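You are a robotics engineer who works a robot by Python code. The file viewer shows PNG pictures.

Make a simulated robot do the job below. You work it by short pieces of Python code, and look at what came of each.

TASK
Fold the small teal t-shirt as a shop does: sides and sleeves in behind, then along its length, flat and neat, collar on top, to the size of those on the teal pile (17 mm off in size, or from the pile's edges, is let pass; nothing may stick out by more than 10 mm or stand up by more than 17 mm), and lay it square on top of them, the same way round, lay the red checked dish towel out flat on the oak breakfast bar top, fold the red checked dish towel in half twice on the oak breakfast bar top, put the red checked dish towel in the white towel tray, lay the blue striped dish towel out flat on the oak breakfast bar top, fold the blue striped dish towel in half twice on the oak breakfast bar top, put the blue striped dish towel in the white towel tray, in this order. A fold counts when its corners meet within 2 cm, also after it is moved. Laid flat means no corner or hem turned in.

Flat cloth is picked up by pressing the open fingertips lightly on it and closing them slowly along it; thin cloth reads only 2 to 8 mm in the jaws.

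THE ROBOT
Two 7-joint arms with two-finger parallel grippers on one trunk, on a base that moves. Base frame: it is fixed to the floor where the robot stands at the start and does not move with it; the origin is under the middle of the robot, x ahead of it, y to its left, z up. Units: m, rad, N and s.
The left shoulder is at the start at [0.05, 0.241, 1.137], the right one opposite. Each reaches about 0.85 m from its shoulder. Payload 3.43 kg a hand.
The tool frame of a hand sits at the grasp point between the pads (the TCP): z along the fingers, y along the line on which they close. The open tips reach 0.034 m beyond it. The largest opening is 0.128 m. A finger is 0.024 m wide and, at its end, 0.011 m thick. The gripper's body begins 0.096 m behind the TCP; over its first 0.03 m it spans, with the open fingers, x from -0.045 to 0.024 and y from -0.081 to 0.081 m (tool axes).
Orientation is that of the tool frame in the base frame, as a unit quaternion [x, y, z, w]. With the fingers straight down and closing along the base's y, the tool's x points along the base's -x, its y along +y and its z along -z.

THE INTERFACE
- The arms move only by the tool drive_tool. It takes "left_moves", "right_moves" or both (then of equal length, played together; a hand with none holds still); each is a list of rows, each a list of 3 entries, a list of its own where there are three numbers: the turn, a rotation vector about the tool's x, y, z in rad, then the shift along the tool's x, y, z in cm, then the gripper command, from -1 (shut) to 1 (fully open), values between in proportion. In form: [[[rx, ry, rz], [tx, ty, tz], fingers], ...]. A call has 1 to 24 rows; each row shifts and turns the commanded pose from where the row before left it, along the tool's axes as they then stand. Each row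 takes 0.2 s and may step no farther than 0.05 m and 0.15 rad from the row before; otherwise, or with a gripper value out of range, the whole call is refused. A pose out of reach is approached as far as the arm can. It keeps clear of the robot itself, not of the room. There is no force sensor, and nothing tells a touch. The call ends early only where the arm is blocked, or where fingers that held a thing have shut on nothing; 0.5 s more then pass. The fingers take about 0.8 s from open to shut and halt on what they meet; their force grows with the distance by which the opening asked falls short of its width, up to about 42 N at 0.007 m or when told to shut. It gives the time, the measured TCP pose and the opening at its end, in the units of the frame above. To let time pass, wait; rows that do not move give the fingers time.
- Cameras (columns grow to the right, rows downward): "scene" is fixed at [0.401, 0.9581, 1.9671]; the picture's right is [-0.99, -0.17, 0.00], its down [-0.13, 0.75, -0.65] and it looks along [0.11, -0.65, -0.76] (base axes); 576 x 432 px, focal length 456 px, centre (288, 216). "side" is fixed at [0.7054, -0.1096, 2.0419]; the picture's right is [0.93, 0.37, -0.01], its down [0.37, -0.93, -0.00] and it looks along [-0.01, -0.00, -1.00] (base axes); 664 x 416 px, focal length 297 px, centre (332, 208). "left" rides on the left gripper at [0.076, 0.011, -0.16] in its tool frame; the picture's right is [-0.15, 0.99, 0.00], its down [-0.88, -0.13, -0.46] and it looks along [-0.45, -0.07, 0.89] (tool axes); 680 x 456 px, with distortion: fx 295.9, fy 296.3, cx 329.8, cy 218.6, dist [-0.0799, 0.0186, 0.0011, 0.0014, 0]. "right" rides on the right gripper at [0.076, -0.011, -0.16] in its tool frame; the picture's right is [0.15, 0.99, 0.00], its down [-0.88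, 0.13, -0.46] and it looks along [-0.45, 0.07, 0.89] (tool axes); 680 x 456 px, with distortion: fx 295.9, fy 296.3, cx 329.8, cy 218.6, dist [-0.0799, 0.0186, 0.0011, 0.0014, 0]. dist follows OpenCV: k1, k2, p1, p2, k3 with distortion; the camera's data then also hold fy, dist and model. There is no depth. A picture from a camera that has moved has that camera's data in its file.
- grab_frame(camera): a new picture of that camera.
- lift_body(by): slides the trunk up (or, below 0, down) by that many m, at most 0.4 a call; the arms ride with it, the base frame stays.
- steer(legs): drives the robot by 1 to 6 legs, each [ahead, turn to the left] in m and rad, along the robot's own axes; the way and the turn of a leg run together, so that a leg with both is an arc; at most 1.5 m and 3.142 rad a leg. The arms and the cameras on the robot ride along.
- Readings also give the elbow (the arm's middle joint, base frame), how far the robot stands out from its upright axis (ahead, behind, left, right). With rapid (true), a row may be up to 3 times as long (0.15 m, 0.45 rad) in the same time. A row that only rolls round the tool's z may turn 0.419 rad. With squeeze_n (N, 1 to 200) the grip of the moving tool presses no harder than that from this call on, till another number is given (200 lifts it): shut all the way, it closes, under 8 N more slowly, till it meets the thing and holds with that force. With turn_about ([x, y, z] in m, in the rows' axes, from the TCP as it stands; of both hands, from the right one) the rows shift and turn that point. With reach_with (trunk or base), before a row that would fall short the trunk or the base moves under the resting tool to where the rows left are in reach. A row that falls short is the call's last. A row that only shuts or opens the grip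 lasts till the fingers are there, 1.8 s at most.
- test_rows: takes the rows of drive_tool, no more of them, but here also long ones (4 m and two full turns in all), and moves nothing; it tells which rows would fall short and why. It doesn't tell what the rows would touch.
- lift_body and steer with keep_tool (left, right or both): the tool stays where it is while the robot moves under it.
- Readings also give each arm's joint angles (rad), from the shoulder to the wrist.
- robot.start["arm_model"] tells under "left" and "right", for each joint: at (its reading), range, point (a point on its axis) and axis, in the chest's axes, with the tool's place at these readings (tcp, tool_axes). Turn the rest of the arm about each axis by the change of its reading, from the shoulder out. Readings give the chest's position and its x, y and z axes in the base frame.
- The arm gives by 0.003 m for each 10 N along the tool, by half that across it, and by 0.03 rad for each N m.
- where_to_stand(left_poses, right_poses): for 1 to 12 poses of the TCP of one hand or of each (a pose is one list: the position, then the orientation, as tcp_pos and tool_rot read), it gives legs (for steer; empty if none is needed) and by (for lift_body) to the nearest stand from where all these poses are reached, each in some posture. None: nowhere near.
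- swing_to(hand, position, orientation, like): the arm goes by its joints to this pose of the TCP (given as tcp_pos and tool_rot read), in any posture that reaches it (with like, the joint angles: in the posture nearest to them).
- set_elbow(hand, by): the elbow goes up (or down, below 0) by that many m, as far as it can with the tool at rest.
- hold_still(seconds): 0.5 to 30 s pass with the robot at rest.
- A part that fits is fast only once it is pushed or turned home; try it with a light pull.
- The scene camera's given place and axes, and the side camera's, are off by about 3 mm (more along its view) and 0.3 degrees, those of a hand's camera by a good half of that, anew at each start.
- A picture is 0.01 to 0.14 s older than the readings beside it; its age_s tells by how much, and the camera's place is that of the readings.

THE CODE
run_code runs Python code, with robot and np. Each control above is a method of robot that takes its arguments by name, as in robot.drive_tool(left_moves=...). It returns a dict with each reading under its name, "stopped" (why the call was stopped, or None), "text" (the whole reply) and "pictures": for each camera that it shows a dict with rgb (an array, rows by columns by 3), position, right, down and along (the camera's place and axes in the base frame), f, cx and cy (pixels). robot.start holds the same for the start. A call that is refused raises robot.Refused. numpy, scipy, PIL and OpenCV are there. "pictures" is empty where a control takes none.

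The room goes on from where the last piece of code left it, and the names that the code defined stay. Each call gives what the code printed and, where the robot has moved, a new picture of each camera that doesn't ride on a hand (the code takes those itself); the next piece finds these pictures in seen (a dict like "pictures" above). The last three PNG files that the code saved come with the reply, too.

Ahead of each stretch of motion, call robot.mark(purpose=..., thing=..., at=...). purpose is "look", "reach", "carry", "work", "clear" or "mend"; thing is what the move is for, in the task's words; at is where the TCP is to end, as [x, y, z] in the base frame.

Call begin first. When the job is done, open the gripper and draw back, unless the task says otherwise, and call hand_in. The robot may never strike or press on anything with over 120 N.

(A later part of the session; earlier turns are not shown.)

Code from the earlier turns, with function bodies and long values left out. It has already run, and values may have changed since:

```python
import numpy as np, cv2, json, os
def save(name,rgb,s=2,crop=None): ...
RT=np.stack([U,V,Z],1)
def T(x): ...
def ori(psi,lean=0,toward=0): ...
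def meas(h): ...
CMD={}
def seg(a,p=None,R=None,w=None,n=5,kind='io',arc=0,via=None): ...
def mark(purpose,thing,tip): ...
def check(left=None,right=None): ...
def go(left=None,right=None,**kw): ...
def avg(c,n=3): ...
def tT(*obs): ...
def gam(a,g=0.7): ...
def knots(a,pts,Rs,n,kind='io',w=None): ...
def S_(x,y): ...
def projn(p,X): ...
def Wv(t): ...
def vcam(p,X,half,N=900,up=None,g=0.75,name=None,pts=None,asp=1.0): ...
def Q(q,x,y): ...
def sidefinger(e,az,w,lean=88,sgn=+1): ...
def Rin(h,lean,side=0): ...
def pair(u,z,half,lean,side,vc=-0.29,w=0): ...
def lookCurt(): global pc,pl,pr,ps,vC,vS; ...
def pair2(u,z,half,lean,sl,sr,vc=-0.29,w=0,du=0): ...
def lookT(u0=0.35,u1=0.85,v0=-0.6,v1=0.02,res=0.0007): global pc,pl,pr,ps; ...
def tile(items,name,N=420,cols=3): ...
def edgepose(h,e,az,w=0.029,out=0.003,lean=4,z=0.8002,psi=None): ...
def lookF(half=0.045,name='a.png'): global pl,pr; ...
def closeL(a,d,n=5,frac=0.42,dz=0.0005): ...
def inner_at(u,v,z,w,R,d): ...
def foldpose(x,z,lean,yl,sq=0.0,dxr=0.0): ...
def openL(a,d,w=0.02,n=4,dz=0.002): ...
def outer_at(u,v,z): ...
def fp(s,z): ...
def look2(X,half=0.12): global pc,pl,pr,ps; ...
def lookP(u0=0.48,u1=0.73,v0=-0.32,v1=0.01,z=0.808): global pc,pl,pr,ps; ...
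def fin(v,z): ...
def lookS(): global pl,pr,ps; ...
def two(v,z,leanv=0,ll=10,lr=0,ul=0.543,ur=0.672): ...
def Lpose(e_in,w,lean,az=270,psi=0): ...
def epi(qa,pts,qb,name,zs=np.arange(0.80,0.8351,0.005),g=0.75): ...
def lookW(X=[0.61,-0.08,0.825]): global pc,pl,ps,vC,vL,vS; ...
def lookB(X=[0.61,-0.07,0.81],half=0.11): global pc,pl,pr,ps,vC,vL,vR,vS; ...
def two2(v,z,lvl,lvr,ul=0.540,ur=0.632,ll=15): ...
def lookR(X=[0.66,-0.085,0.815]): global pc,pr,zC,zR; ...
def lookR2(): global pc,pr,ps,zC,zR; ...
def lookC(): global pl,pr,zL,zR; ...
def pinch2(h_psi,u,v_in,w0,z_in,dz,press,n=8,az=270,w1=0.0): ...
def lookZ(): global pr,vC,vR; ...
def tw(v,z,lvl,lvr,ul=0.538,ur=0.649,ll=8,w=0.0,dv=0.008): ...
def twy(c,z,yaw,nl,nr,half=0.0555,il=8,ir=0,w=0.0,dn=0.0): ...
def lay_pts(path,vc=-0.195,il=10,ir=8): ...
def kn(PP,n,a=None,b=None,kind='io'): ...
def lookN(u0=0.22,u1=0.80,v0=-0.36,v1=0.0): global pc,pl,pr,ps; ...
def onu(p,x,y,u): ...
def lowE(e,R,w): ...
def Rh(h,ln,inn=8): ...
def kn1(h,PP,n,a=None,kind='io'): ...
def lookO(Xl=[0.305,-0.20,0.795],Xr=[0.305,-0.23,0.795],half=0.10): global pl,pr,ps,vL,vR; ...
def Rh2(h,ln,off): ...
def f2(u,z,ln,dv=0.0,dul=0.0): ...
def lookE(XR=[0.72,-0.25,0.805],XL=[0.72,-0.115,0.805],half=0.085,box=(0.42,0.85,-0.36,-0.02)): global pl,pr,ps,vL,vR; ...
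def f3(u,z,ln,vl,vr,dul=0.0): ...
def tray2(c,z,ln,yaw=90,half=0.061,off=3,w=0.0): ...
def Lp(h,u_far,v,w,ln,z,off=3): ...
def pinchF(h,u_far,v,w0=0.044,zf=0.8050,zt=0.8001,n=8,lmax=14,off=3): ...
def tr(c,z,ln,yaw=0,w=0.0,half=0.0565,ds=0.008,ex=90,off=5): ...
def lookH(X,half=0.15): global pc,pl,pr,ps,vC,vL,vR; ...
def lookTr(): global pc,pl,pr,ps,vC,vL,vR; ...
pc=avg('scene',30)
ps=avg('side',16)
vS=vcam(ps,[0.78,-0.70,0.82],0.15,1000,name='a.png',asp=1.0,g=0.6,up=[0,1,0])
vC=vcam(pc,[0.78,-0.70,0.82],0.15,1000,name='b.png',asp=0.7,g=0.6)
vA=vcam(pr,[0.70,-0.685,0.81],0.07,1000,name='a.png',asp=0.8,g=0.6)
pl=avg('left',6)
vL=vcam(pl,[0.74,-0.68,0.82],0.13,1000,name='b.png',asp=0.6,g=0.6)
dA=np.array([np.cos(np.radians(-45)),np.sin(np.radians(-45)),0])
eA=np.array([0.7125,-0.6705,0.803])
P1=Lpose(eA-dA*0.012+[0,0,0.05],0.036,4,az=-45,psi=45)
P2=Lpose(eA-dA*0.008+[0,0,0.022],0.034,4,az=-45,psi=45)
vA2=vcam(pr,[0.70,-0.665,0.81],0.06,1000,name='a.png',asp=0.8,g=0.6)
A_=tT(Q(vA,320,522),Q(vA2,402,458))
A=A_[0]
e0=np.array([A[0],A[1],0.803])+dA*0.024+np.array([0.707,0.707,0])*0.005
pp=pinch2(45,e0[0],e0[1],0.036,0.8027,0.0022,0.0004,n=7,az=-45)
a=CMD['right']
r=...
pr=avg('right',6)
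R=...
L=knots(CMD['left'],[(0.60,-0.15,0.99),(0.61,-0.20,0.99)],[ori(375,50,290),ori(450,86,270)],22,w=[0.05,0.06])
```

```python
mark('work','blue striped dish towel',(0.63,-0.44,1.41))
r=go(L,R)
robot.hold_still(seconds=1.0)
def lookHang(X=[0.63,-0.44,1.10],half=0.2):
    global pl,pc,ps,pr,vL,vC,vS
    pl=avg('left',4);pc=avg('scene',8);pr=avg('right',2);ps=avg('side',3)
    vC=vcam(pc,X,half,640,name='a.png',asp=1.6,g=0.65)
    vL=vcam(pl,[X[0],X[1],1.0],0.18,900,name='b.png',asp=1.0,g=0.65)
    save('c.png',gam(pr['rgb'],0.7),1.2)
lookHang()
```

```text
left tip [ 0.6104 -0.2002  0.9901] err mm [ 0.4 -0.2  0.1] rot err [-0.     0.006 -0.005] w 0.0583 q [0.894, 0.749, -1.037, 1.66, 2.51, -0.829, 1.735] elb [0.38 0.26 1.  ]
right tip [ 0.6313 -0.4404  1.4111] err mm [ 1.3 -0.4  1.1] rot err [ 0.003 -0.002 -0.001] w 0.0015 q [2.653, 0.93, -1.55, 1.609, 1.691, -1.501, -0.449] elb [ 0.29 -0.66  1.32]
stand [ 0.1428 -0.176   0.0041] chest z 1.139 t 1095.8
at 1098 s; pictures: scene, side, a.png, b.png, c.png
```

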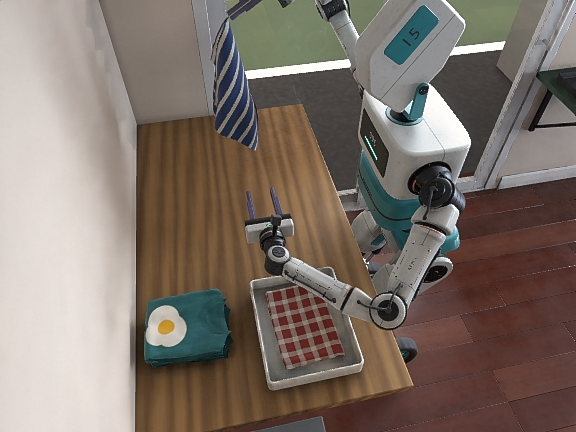

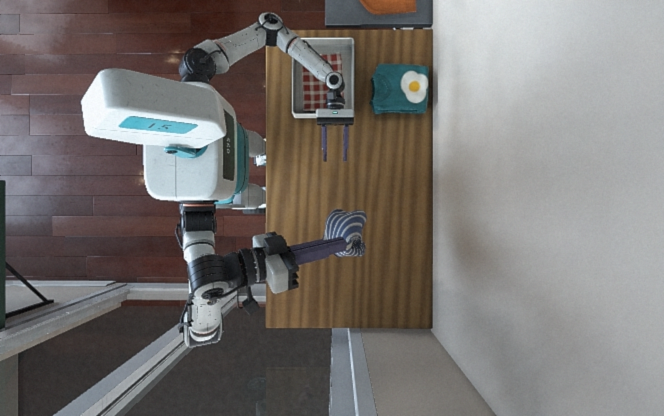

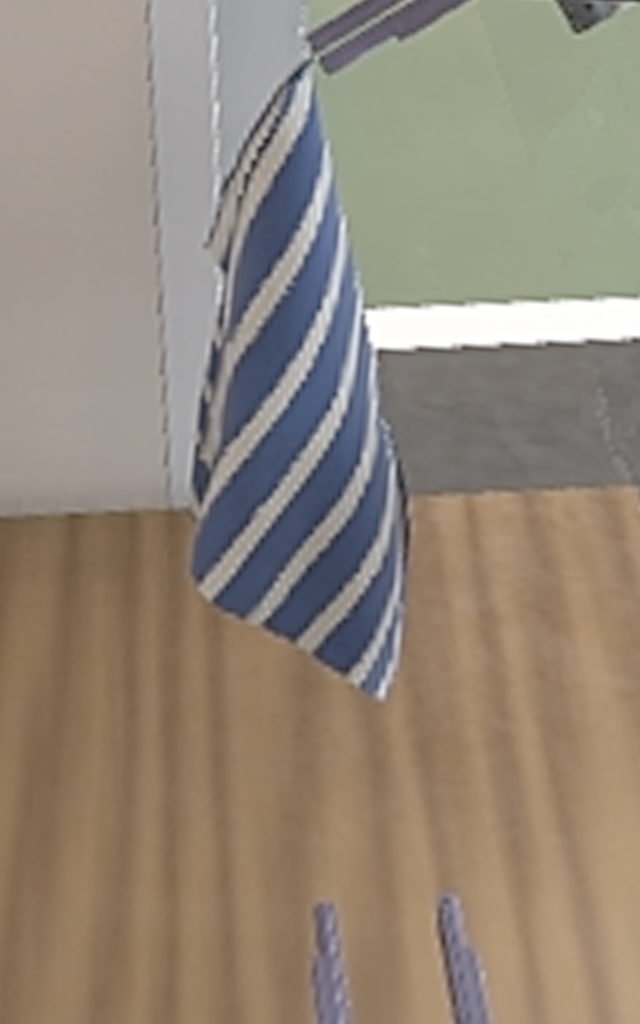

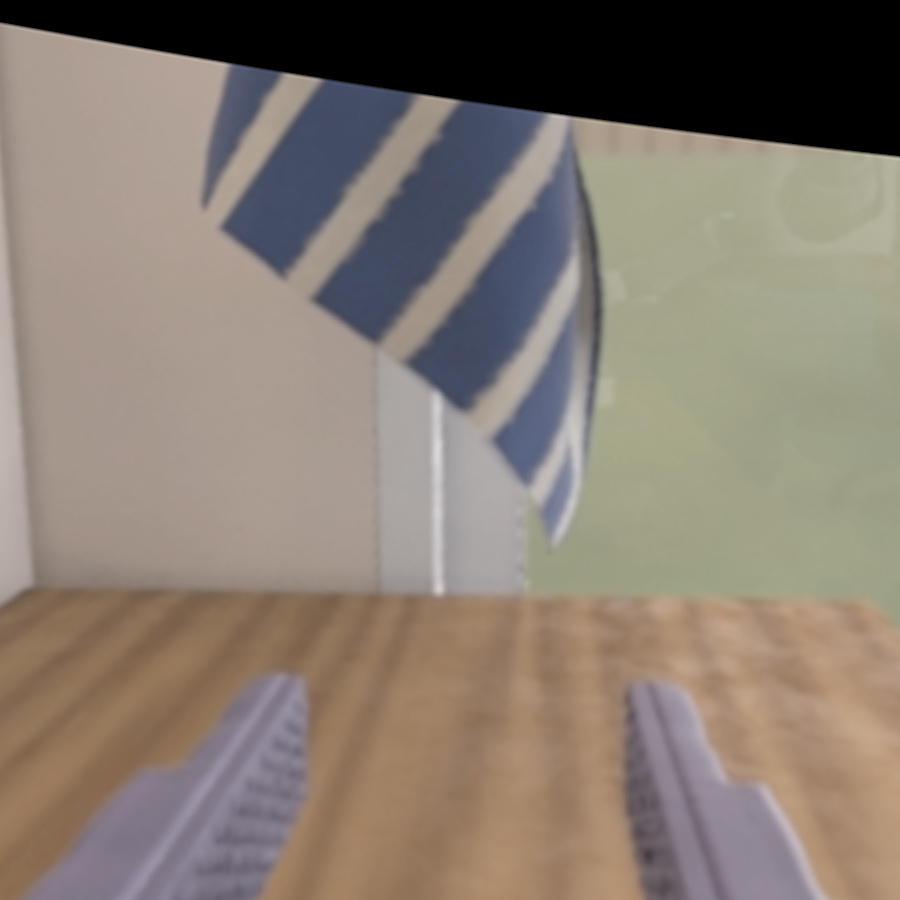

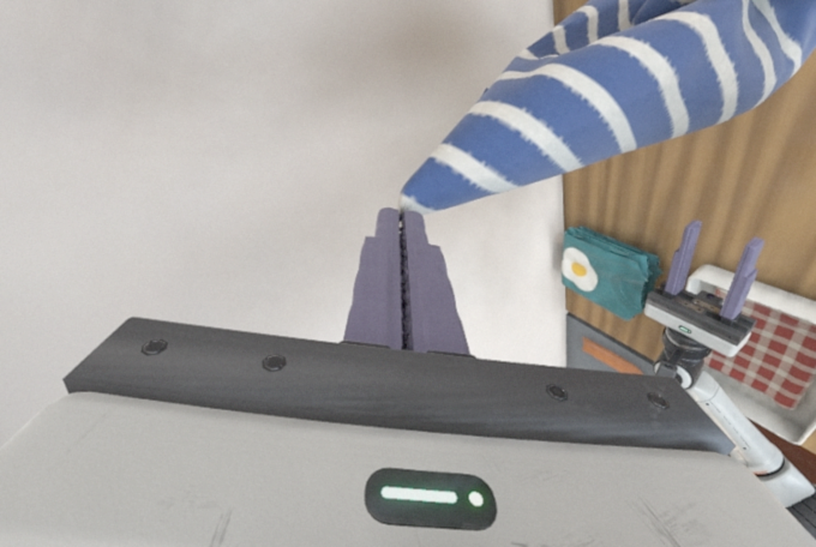

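```python
print('bottom',tT(Q(vC,382,700),Q(vL,555,548)))
print('hem left',tT(Q(vC,205,595),Q(vL,213,220)),tT(Q(vC,255,622),Q(vL,300,288)),tT(Q(vC,305,650),Q(vL,393,352)),tT(Q(vC,355,688),Q(vL,482,425)))
ps=avg('side',8);pr=avg('right',5);pc=avg('scene',12)
vS=vcam(ps,[0.64,-0.44,1.10],0.09,800,name='a.png',asp=1.0,g=0.6,up=[0,1,0])
vC=vcam(pc,[0.65,-0.44,1.2],0.11,700,name='b.png',asp=1.6,g=0.6)
vR=vcam(pr,[0.64,-0.45,1.2],0.12,800,name='c.png',asp=1.3,g=0.6)
```

```text
bottom (array([ 0.5902, -0.4104,  0.9683]), [0.0019, 0.0019])
hem left (array([ 0.7049, -0.377 ,  1.0886]), [0.0002, 0.0002]) (array([ 0.6755, -0.3757,  1.0664]), [0.0003, 0.0003]) (array([ 0.6446, -0.3721,  1.0454]), [0.0004, 0.0004]) (array([ 0.6146, -0.3596,  1.0232]), [0.0006, 0.0006])
at 1098 s; pictures: a.png, b.png, c.png
```

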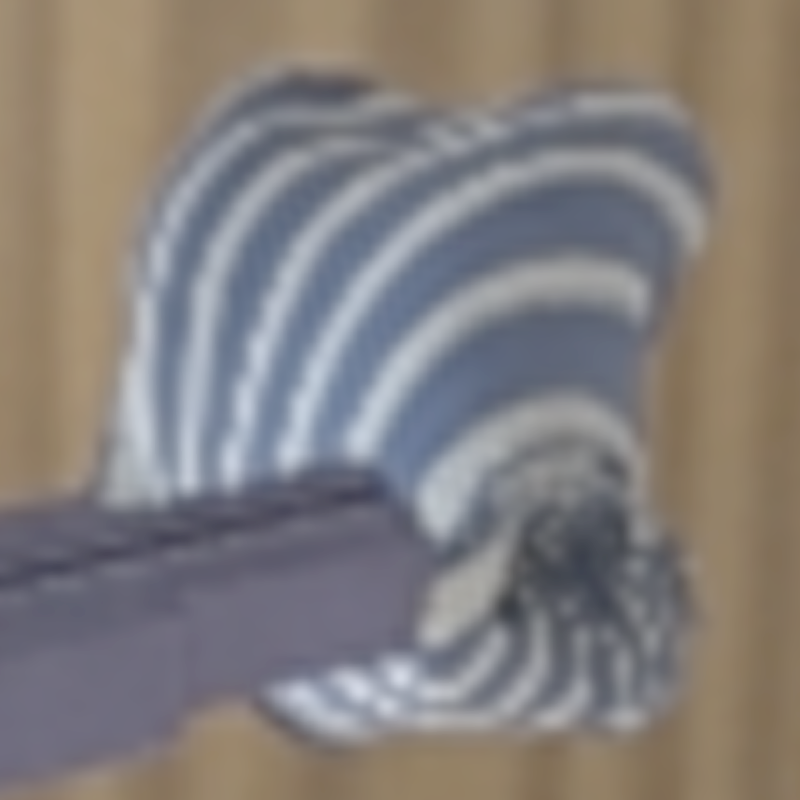

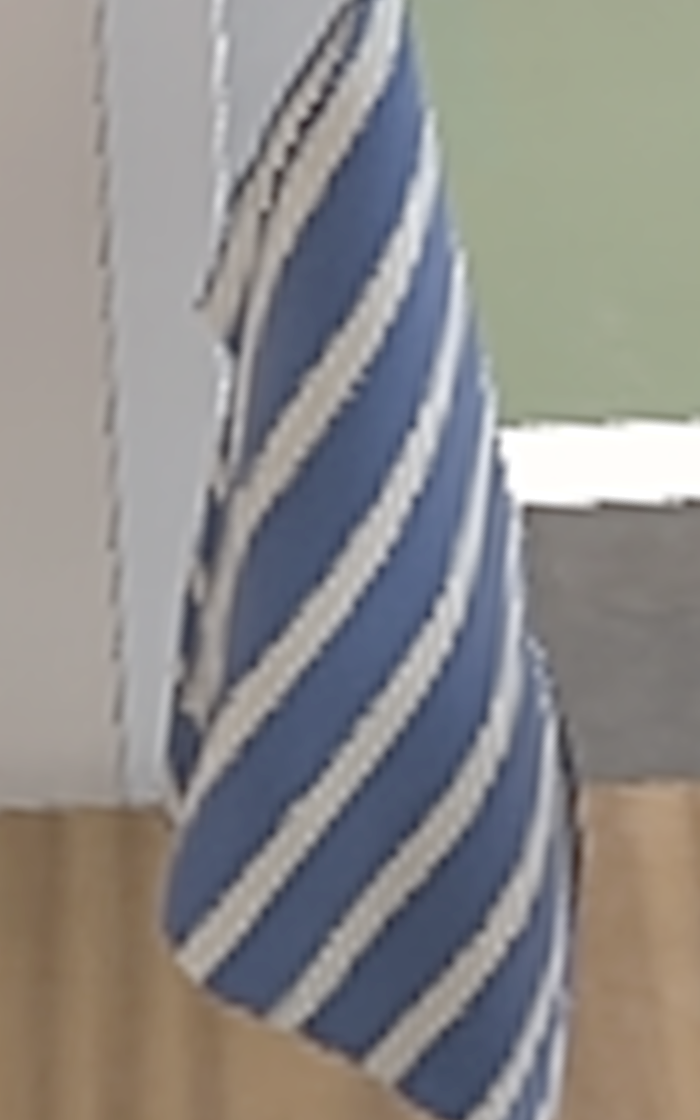

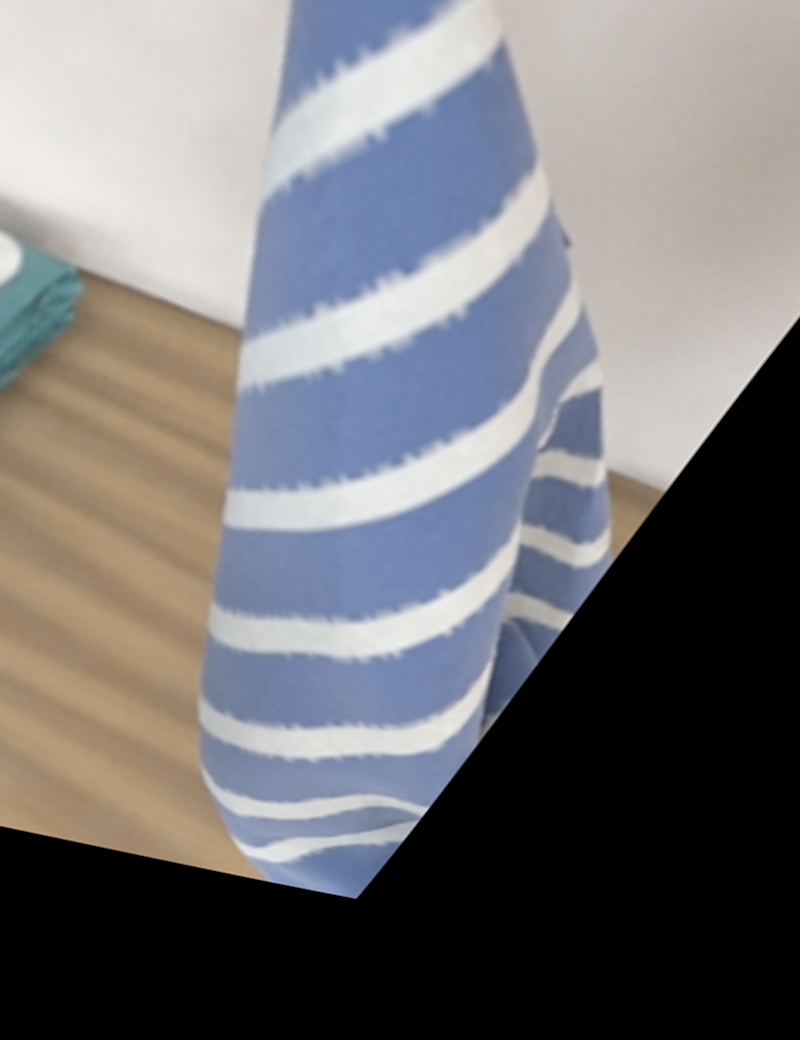

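```python
print('C1',tT(Q(vC,197,305),Q(vR,570,245)))
print('C1 side',tT(Q(vC,197,305),Q(vS,690,600)),tT(Q(vC,197,305),Q(vS,620,600)))
for x,y in ((197,305),(235,360),(190,712),(172,760)):
    C=np.array(vC['position']);d=np.array(vC['along'])+(x-vC['cx'])/vC['f']*vC['right']+(y-vC['cy'])/vC['f']*vC['down']
    C=T(C);d=RT.T@d
    print((x,y),[(C+d*(v-C[1])/d[1]).round(3).tolist() for v in (-0.41,-0.44,-0.47)])
```

```text
C1 (array([ 0.6948, -0.4733,  1.2741]), [0.001, 0.001])
C1 side (array([ 0.6919, -0.4629,  1.2802]), [0.0039, 0.0039]) (array([ 0.6855, -0.4636,  1.2791]), [0.0102, 0.0102])
(197, 305) [[0.697, -0.41, 1.311], [0.696, -0.44, 1.294], [0.696, -0.47, 1.277]]
(235, 360) [[0.686, -0.41, 1.292], [0.685, -0.44, 1.274], [0.684, -0.47, 1.257]]
(190, 712) [[0.702, -0.41, 1.165], [0.701, -0.44, 1.144], [0.701, -0.47, 1.123]]
(172, 760) [[0.708, -0.41, 1.147], [0.708, -0.44, 1.126], [0.707, -0.47, 1.104]]
at 1098 s; pictures: none, as the robot has not moved
```

```python
mark('mend','blue striped dish towel',(0.62,-0.35,1.155))
R=seg(CMD['right'],(0.555,-0.36,1.29),ori(105,62,45),0.0,n=12)
L=seg(CMD['left'],(0.625,-0.21,1.145),ori(90,88,270),0.045,n=12)
print(check(L,R))
r=go(L,R)
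robot.hold_still(seconds=0.8)
def lookC(X,half=0.09):
    global pl,pc,ps,pr,vL,vC,vS
    pl=avg('left',4);pc=avg('scene',10);pr=avg('right',2);ps=avg('side',6)
    vC=vcam(pc,X,half*1.3,700,name='a.png',asp=1.4,g=0.6)
    vL=vcam(pl,X,half,900,name='b.png',asp=1.0,g=0.55)
    vS=vcam(ps,X,half,700,name='c.png',asp=1.0,g=0.6,up=[0,1,0])
lookC([0.61,-0.34,1.14])
```

```text
every row is in reach
left tip [ 0.6248 -0.2099  1.145 ] err mm [-0.2  0.1  0. ] rot err [0.006 0.005 0.005] w 0.0454 q [1.199, 0.73, -1.0, 1.693, 2.491, -0.81, 2.093] elb [0.42 0.26 1.06]
right tip [ 0.5563 -0.3604  1.2905] err mm [ 1.3 -0.4  0.5] rot err [0.002 0.001 0.003] w 0.0015 q [2.417, 1.302, -1.443, 2.023, 2.101, -1.194, -0.852] elb [ 0.26 -0.71  1.22]
stand [ 0.1428 -0.176   0.0041] chest z 1.1393 t 1100.9
at 1103 s; pictures: scene, side, a.png, b.png, c.png
```

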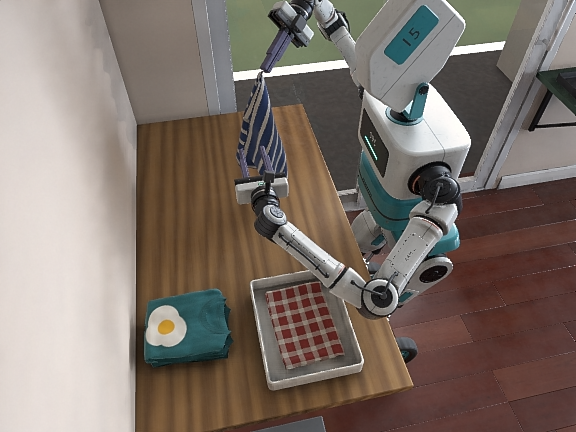

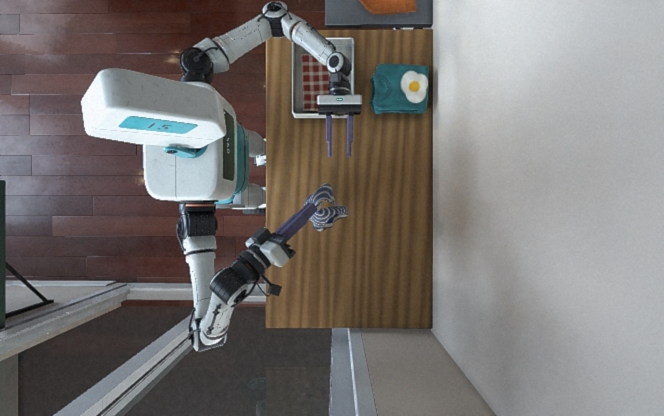

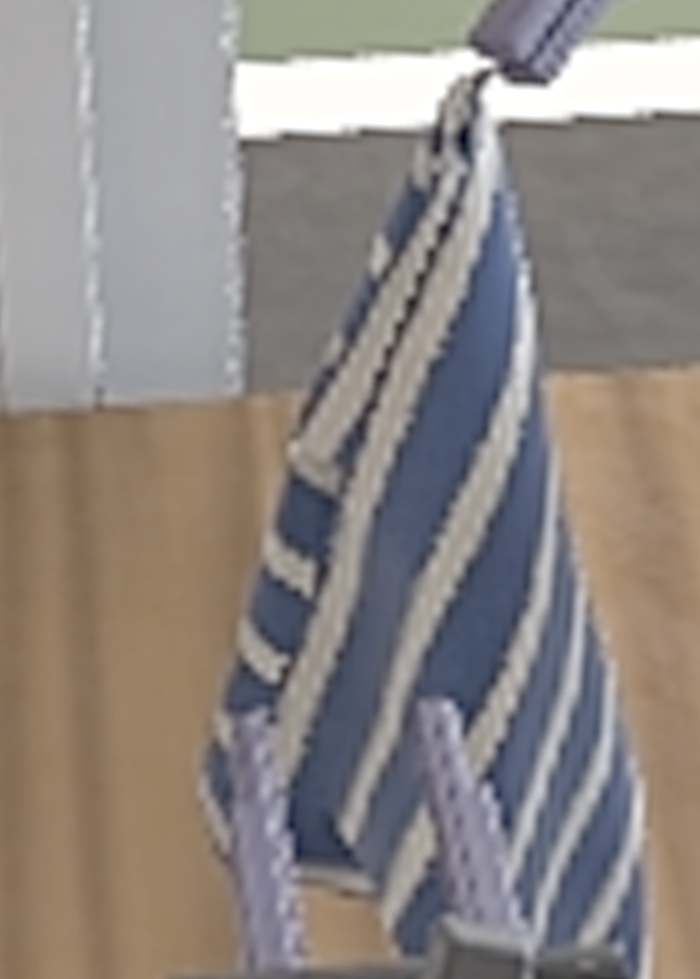

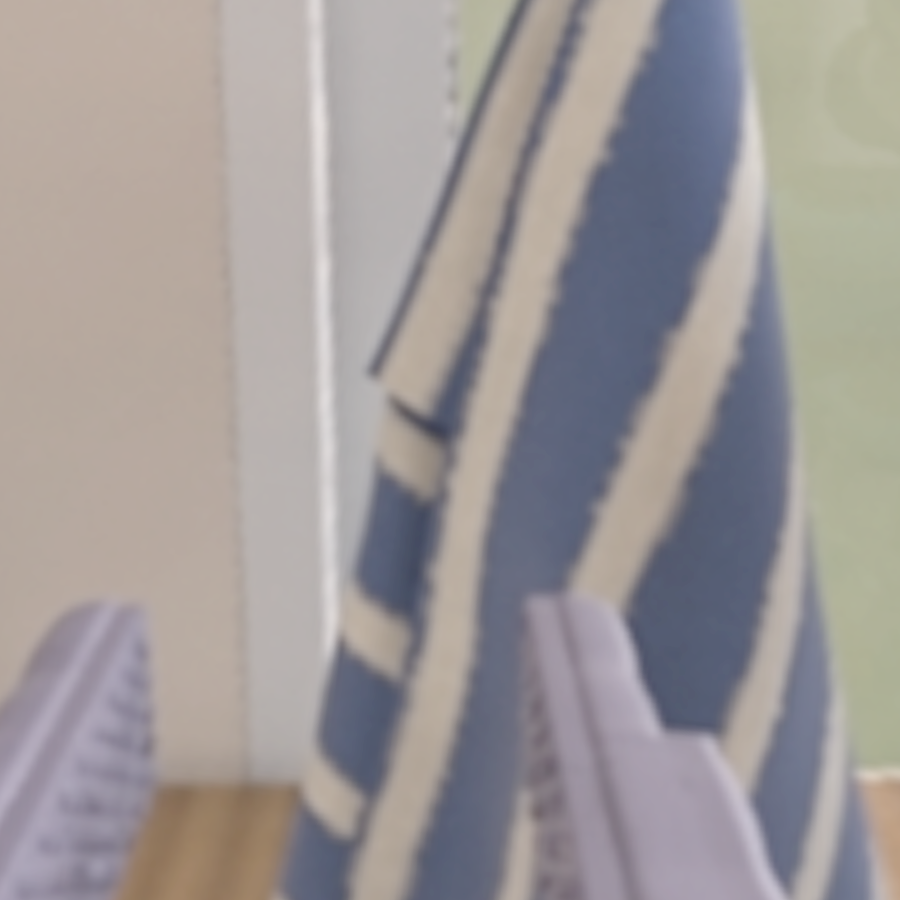

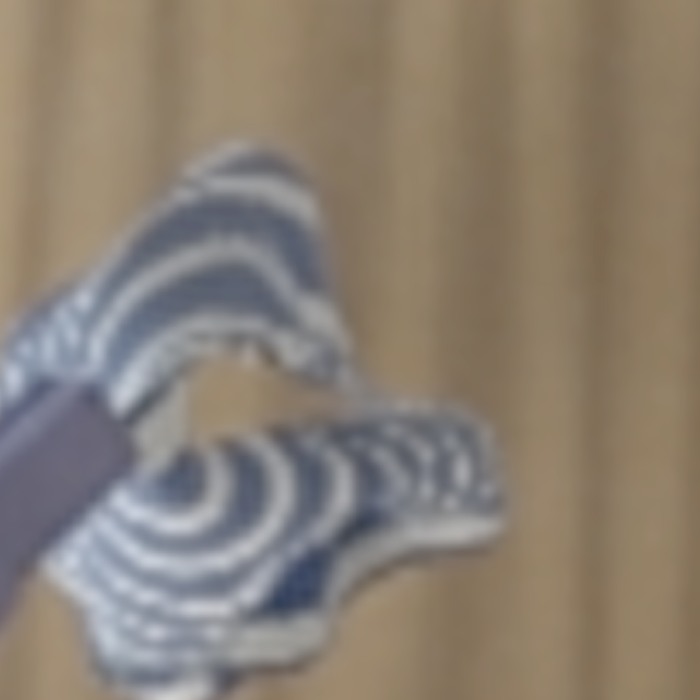

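```python
print('C1',tT(Q(vC,290,462),Q(vL,369,376)))
R=seg(CMD['right'],(0.535,-0.385,1.285),ori(180,62,120),0.0,n=14)
L=seg(CMD['left'],(0.575,-0.20,1.135),ori(83,88,263),0.04,n=14)
print(check(L,R))
r=go(L,R)
robot.hold_still(seconds=0.8)
lookC([0.555,-0.32,1.13])
```

```text
C1 (array([ 0.6281, -0.3385,  1.155 ]), [0.0022, 0.0022])
right hand would fall short: row 14 (row 14: joint 5, 6 at its end (1 is at the shoulder); short by 0.001 m and 0.052 rad; the last pose is in reach with the trunk moved by 0.05 m; with reach_with the robot looks for a place from which the rows are in reach)
Traceback (most recent call last):
  File "code444", line 5, in <module>
    r=go(L,R)
  File "code45", line 14, in go
    return _go(out.get('left'),out.get('right'),**kw)
  File "code16", line 14, in go
    if 'every row is in reach' not in t: raise RuntimeError('not run: '+t)
                                         ^^^^^^^^^^^^^^^^^^^^^^^^^^^^^^^^^
RuntimeError: not run: right hand would fall short: row 14 (row 14: joint 5, 6 at its end (1 is at the shoulder); short by 0.001 m and 0.052 rad; the last pose is in reach with the trunk moved by 0.05 m; with reach_with the robot looks for a place from which the rows are in reach)
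at 1103 s; pictures: scene, side
```

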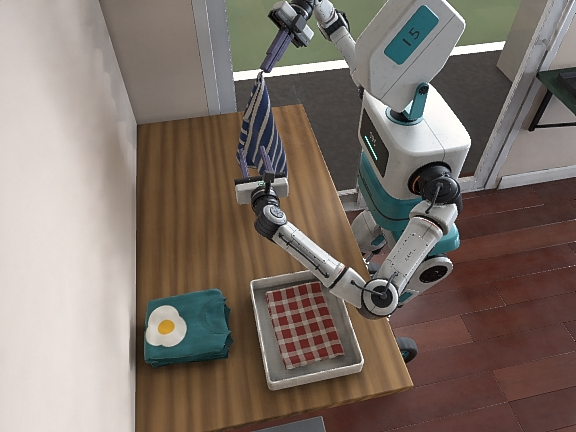

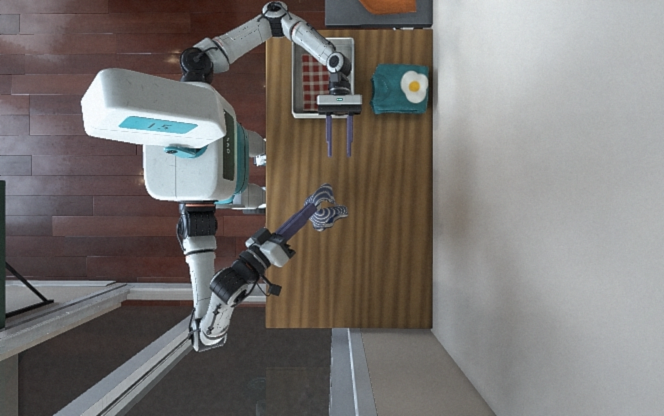

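```python
R=seg(CMD['right'],(0.545,-0.385,1.28),ori(165,62,105),0.0,n=12)
L=seg(CMD['left'],(0.585,-0.21,1.13),ori(78,88,258),0.04,n=12)
print(check(L,R))
r=go(L,R)
robot.hold_still(seconds=0.8)
lookC([0.562,-0.315,1.13])
```

```text
every row is in reach
left tip [ 0.5853 -0.2101  1.1299] err mm [ 0.3 -0.1 -0.1] rot err [ 0.001 -0.001  0.005] w 0.0393 q [1.098, 0.635, -0.88, 1.616, 2.485, -1.07, 2.033] elb [0.42 0.24 1.03]
right tip [ 0.546  -0.3857  1.2801] err mm [ 1.  -0.7  0.1] rot err [ 0.003  0.003 -0.003] w 0.0015 q [2.059, 0.955, -1.433, 1.168, 2.798, -1.84, -2.07] elb [ 0.36 -0.66  1.24]
stand [ 0.1428 -0.176   0.0041] chest z 1.1402 t 1105.7
at 1107 s; pictures: scene, side, a.png, b.png, c.png
```

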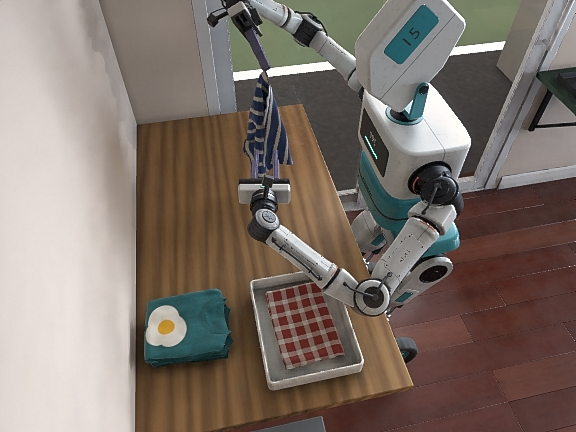

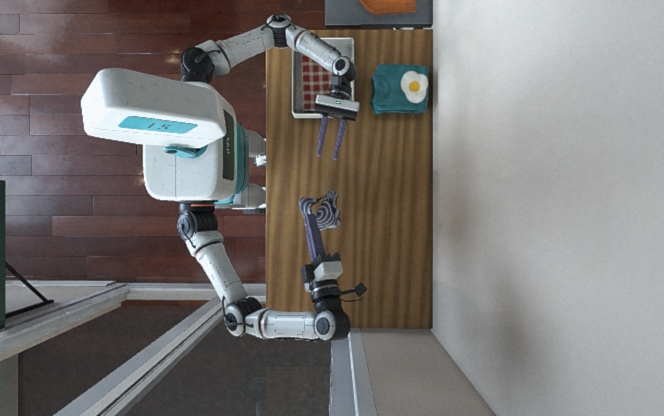

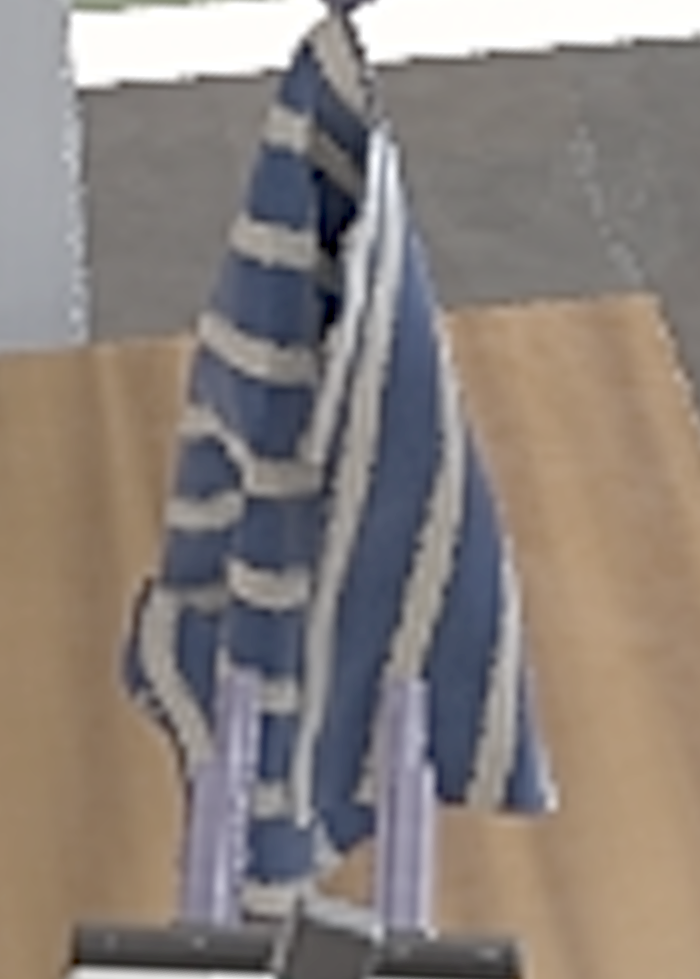

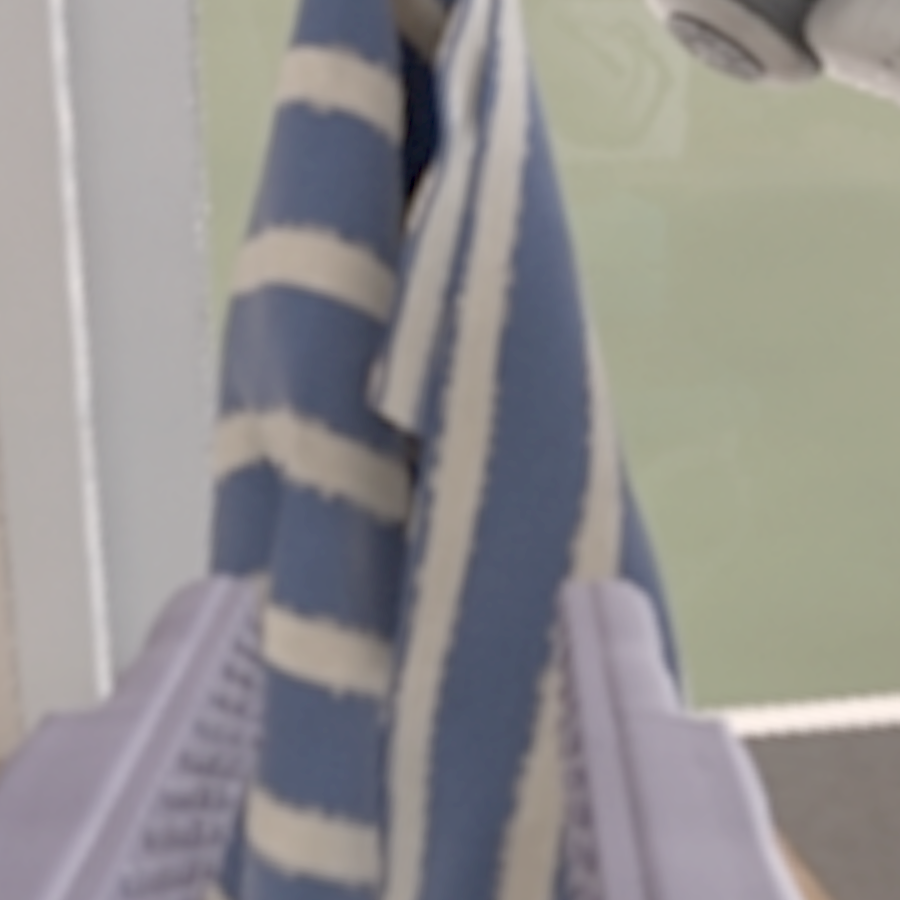

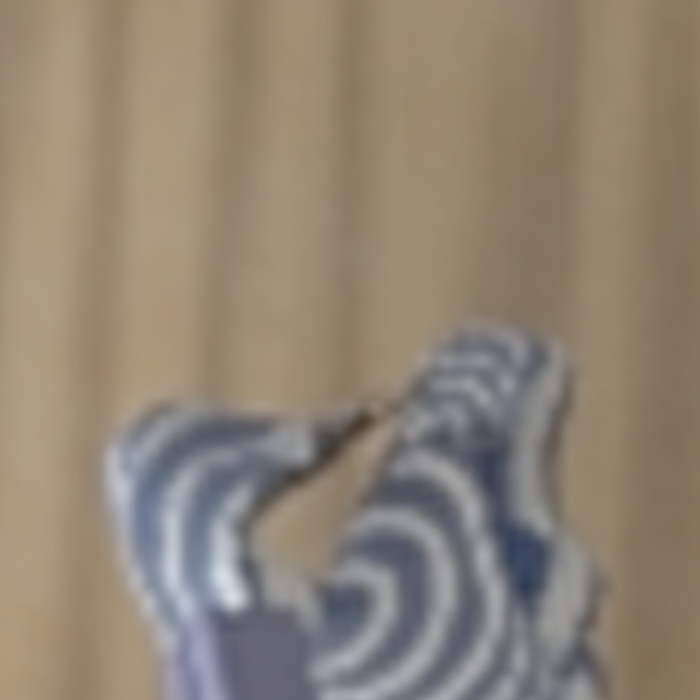

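```python
c=tT(Q(vC,305,460),Q(vL,368,402),Q(vS,375,410));print(c, tT(Q(vL,368,402),Q(vS,375,410)))
C1=c[0]
az=228;dd=np.array([np.cos(np.radians(az)),np.sin(np.radians(az)),0])
Rl=ori(az-180,88,az)
p1=C1-dd*0.02+[0,0,0.005]
L=knots(CMD['left'],[C1-dd*0.065+[-0.012,0.012,0.002],p1],[ori(240-180,88,240),Rl],8,w=[0.03,0.024])
print(check(L,None))
r=go(L,None)
lookC(C1,0.06)
```

```text
(array([ 0.5734, -0.3303,  1.135 ]), [0.0027, 0.0035, 0.0047]) (array([ 0.5726, -0.3311,  1.1367]), [0.0038, 0.0038])
every row is in reach
left tip [ 0.5868 -0.3155  1.1397] err mm [-0.  -0.1 -0.3] rot err [-0.003  0.005  0.004] w 0.0255 q [1.443, -0.131, -0.915, 0.449, 2.484, -1.827, 1.726] elb [0.49 0.01 1.11]
right tip [ 0.546  -0.3852  1.2801] err mm [ 1.  -0.2  0.1] rot err [ 0.002  0.001 -0.004] w 0.0015 q [2.061, 0.955, -1.431, 1.171, 2.798, -1.838, -2.068] elb [ 0.36 -0.66  1.23]
stand [ 0.1428 -0.176   0.0041] chest z 1.14 t 1109.1
at 1109 s; pictures: scene, side, a.png, b.png, c.png
```

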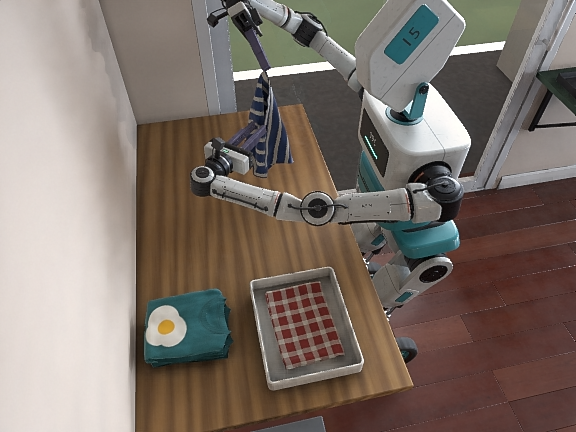

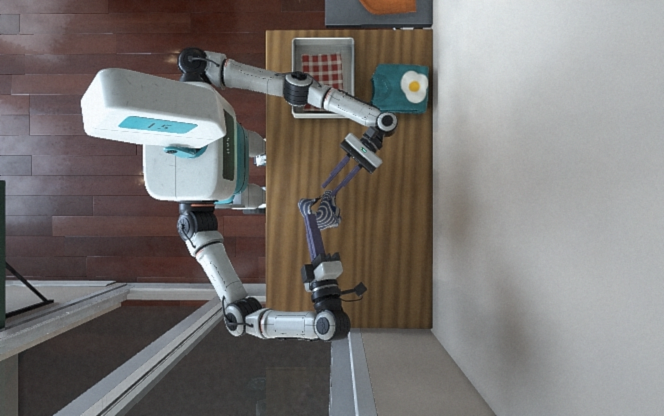

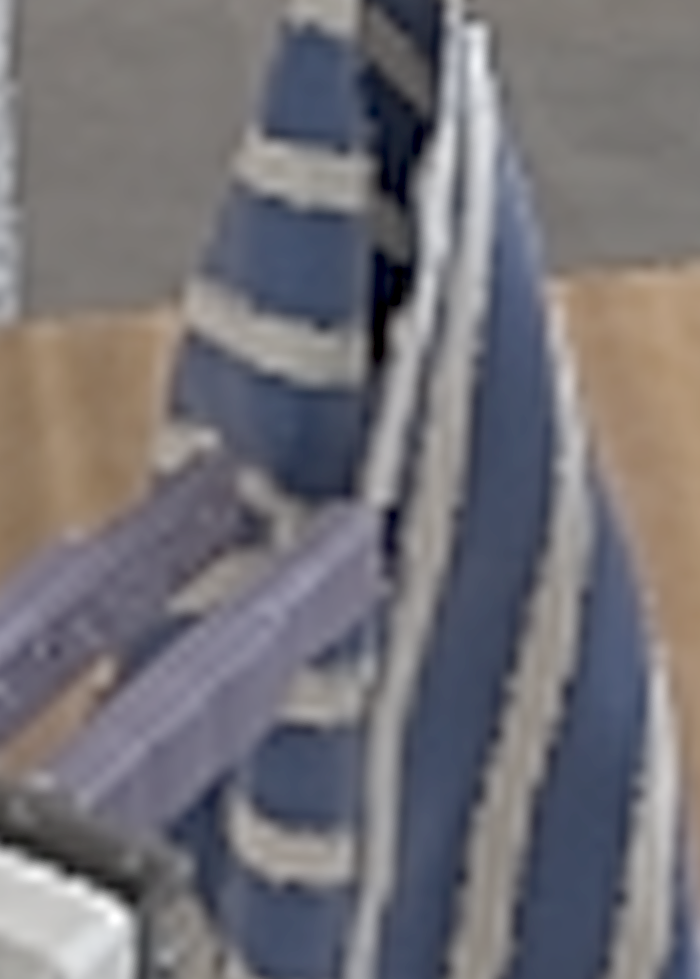

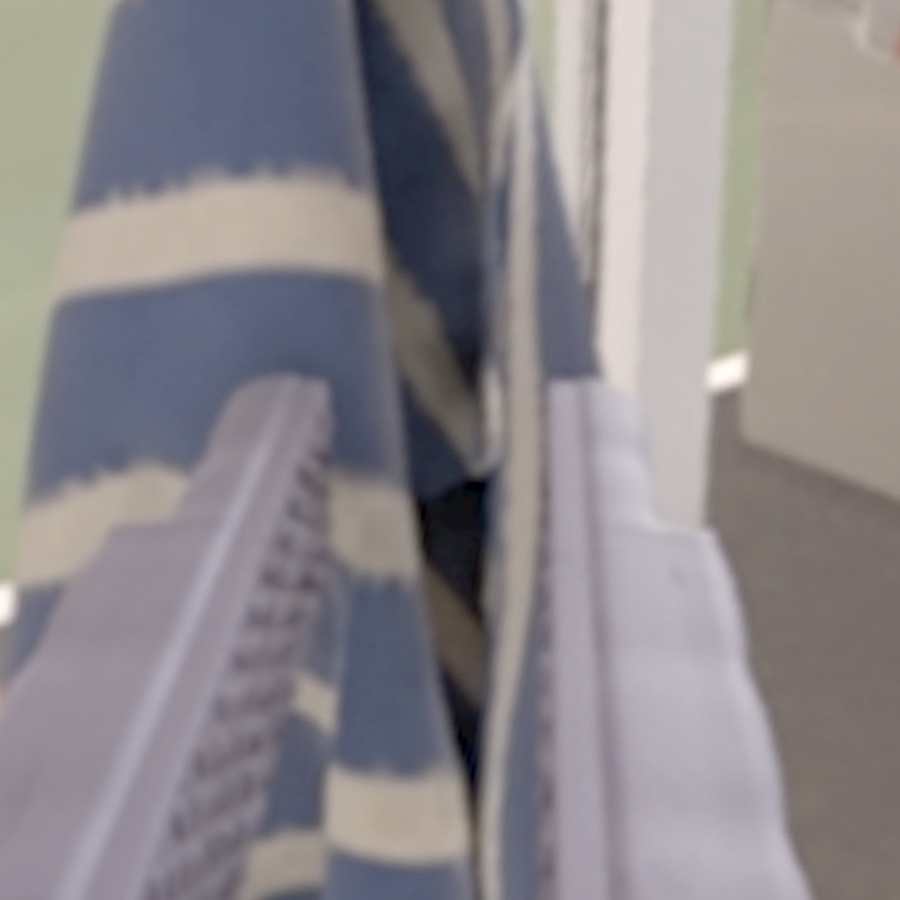

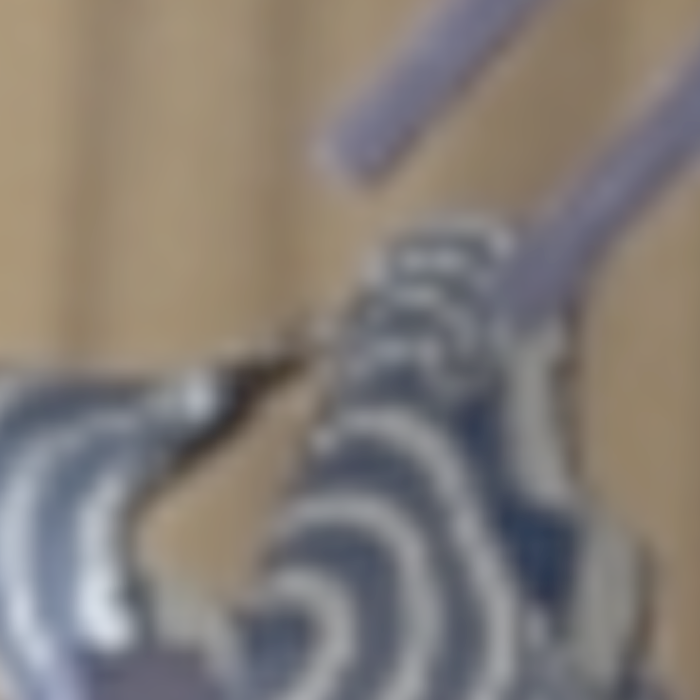

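```python
print('C1',tT(Q(vC,378,503),Q(vL,482,473)))
p,Rm=meas('left');print(p,Rm[:,2])
def ray(q_,x,y):
    C=T(q_['position']);d=np.array(q_['along'])+(x-q_['cx'])/q_['f']*np.array(q_['right'])+(y-q_['cy'])/q_['f']*np.array(q_['down']);d=RT.T@d;return C,d/np.linalg.norm(d)
C,d=ray(vL,482,473)
pts=[C+d*s for s in np.arange(0.20,0.30,0.01)]
for x in pts: print(x.round(3),'tool',((x-p)@Rm).round(3),np.round(projn(vC,Wv(x))),np.round(projn(vS,Wv(x))))
print('C2 margin',tT(Q(vC,415,600),Q(vL,512,600)))
```

```text
C1 (array([ 0.5669, -0.3314,  1.1296]), [0.0, 0.0])
[ 0.5868 -0.3155  1.1397] [-0.6662 -0.7452 -0.0291]
[ 0.588 -0.306  1.143] tool [ 0.004  0.005 -0.008] [301. 530.] [433. 208.]
[ 0.582 -0.314  1.14 ] tool [-0.     0.005  0.002] [323. 523.] [399. 251.]
[ 0.576 -0.321  1.136] tool [-0.004  0.005  0.011] [345. 515.] [365. 293.]
[ 0.57  -0.328  1.132] tool [-0.007  0.004  0.02 ] [367. 507.] [331. 335.]
[ 0.564 -0.335  1.128] tool [-0.011  0.004  0.03 ] [388. 500.] [298. 377.]
[ 0.558 -0.342  1.124] tool [-0.015  0.004  0.039] [409. 492.] [266. 418.]
[ 0.552 -0.349  1.12 ] tool [-0.018  0.004  0.048] [430. 485.] [233. 459.]
[ 0.546 -0.356  1.116] tool [-0.022  0.003  0.058] [451. 478.] [201. 500.]
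[ 0.54  -0.363  1.112] tool [-0.026  0.003  0.067] [471. 471.] [169. 540.]
[ 0.535 -0.37   1.108] tool [-0.029  0.003  0.076] [491. 464.] [137. 580.]
C2 margin (array([ 0.3947, -0.5163,  1.1046]), [0.0029, 0.0029])
at 1109 s; pictures: none, as the robot has not moved
```

```python
C1=np.array([0.567,-0.3314,1.1296])
az=236;dd=np.array([np.cos(np.radians(az)),np.sin(np.radians(az)),0]);rt=np.array([dd[1],-dd[0],0])
Rl=ori(az-180,88,az)
L=knots(CMD['left'],[C1-dd*0.004-rt*0.003+[0,0,0.006],C1+dd*0.022-rt*0.004+[0,0,0.006]],[Rl,Rl],7,w=[0.018,0.018])
print(rt,check(L,None))
r=go(L,None)
lookC(C1,0.05)
```

```text
[-0.829   0.5592  0.    ] every row is in reach
left tip [ 0.5581 -0.3517  1.1352] err mm [ 0.1  0.1 -0.4] rot err [0.003 0.001 0.001] w 0.0184 q [1.267, 0.035, -0.92, 1.014, 2.424, -1.422, 1.915] elb [0.49 0.06 1.06]
right tip [ 0.5461 -0.3854  1.2801] err mm [ 1.1 -0.4  0.1] rot err [ 0.002  0.001 -0.004] w 0.0015 q [2.061, 0.955, -1.431, 1.171, 2.796, -1.838, -2.068] elb [ 0.36 -0.66  1.23]
stand [ 0.1428 -0.176   0.0041] chest z 1.14 t 1111.3
at 1113 s; pictures: scene, side, a.png, b.png, c.png
```

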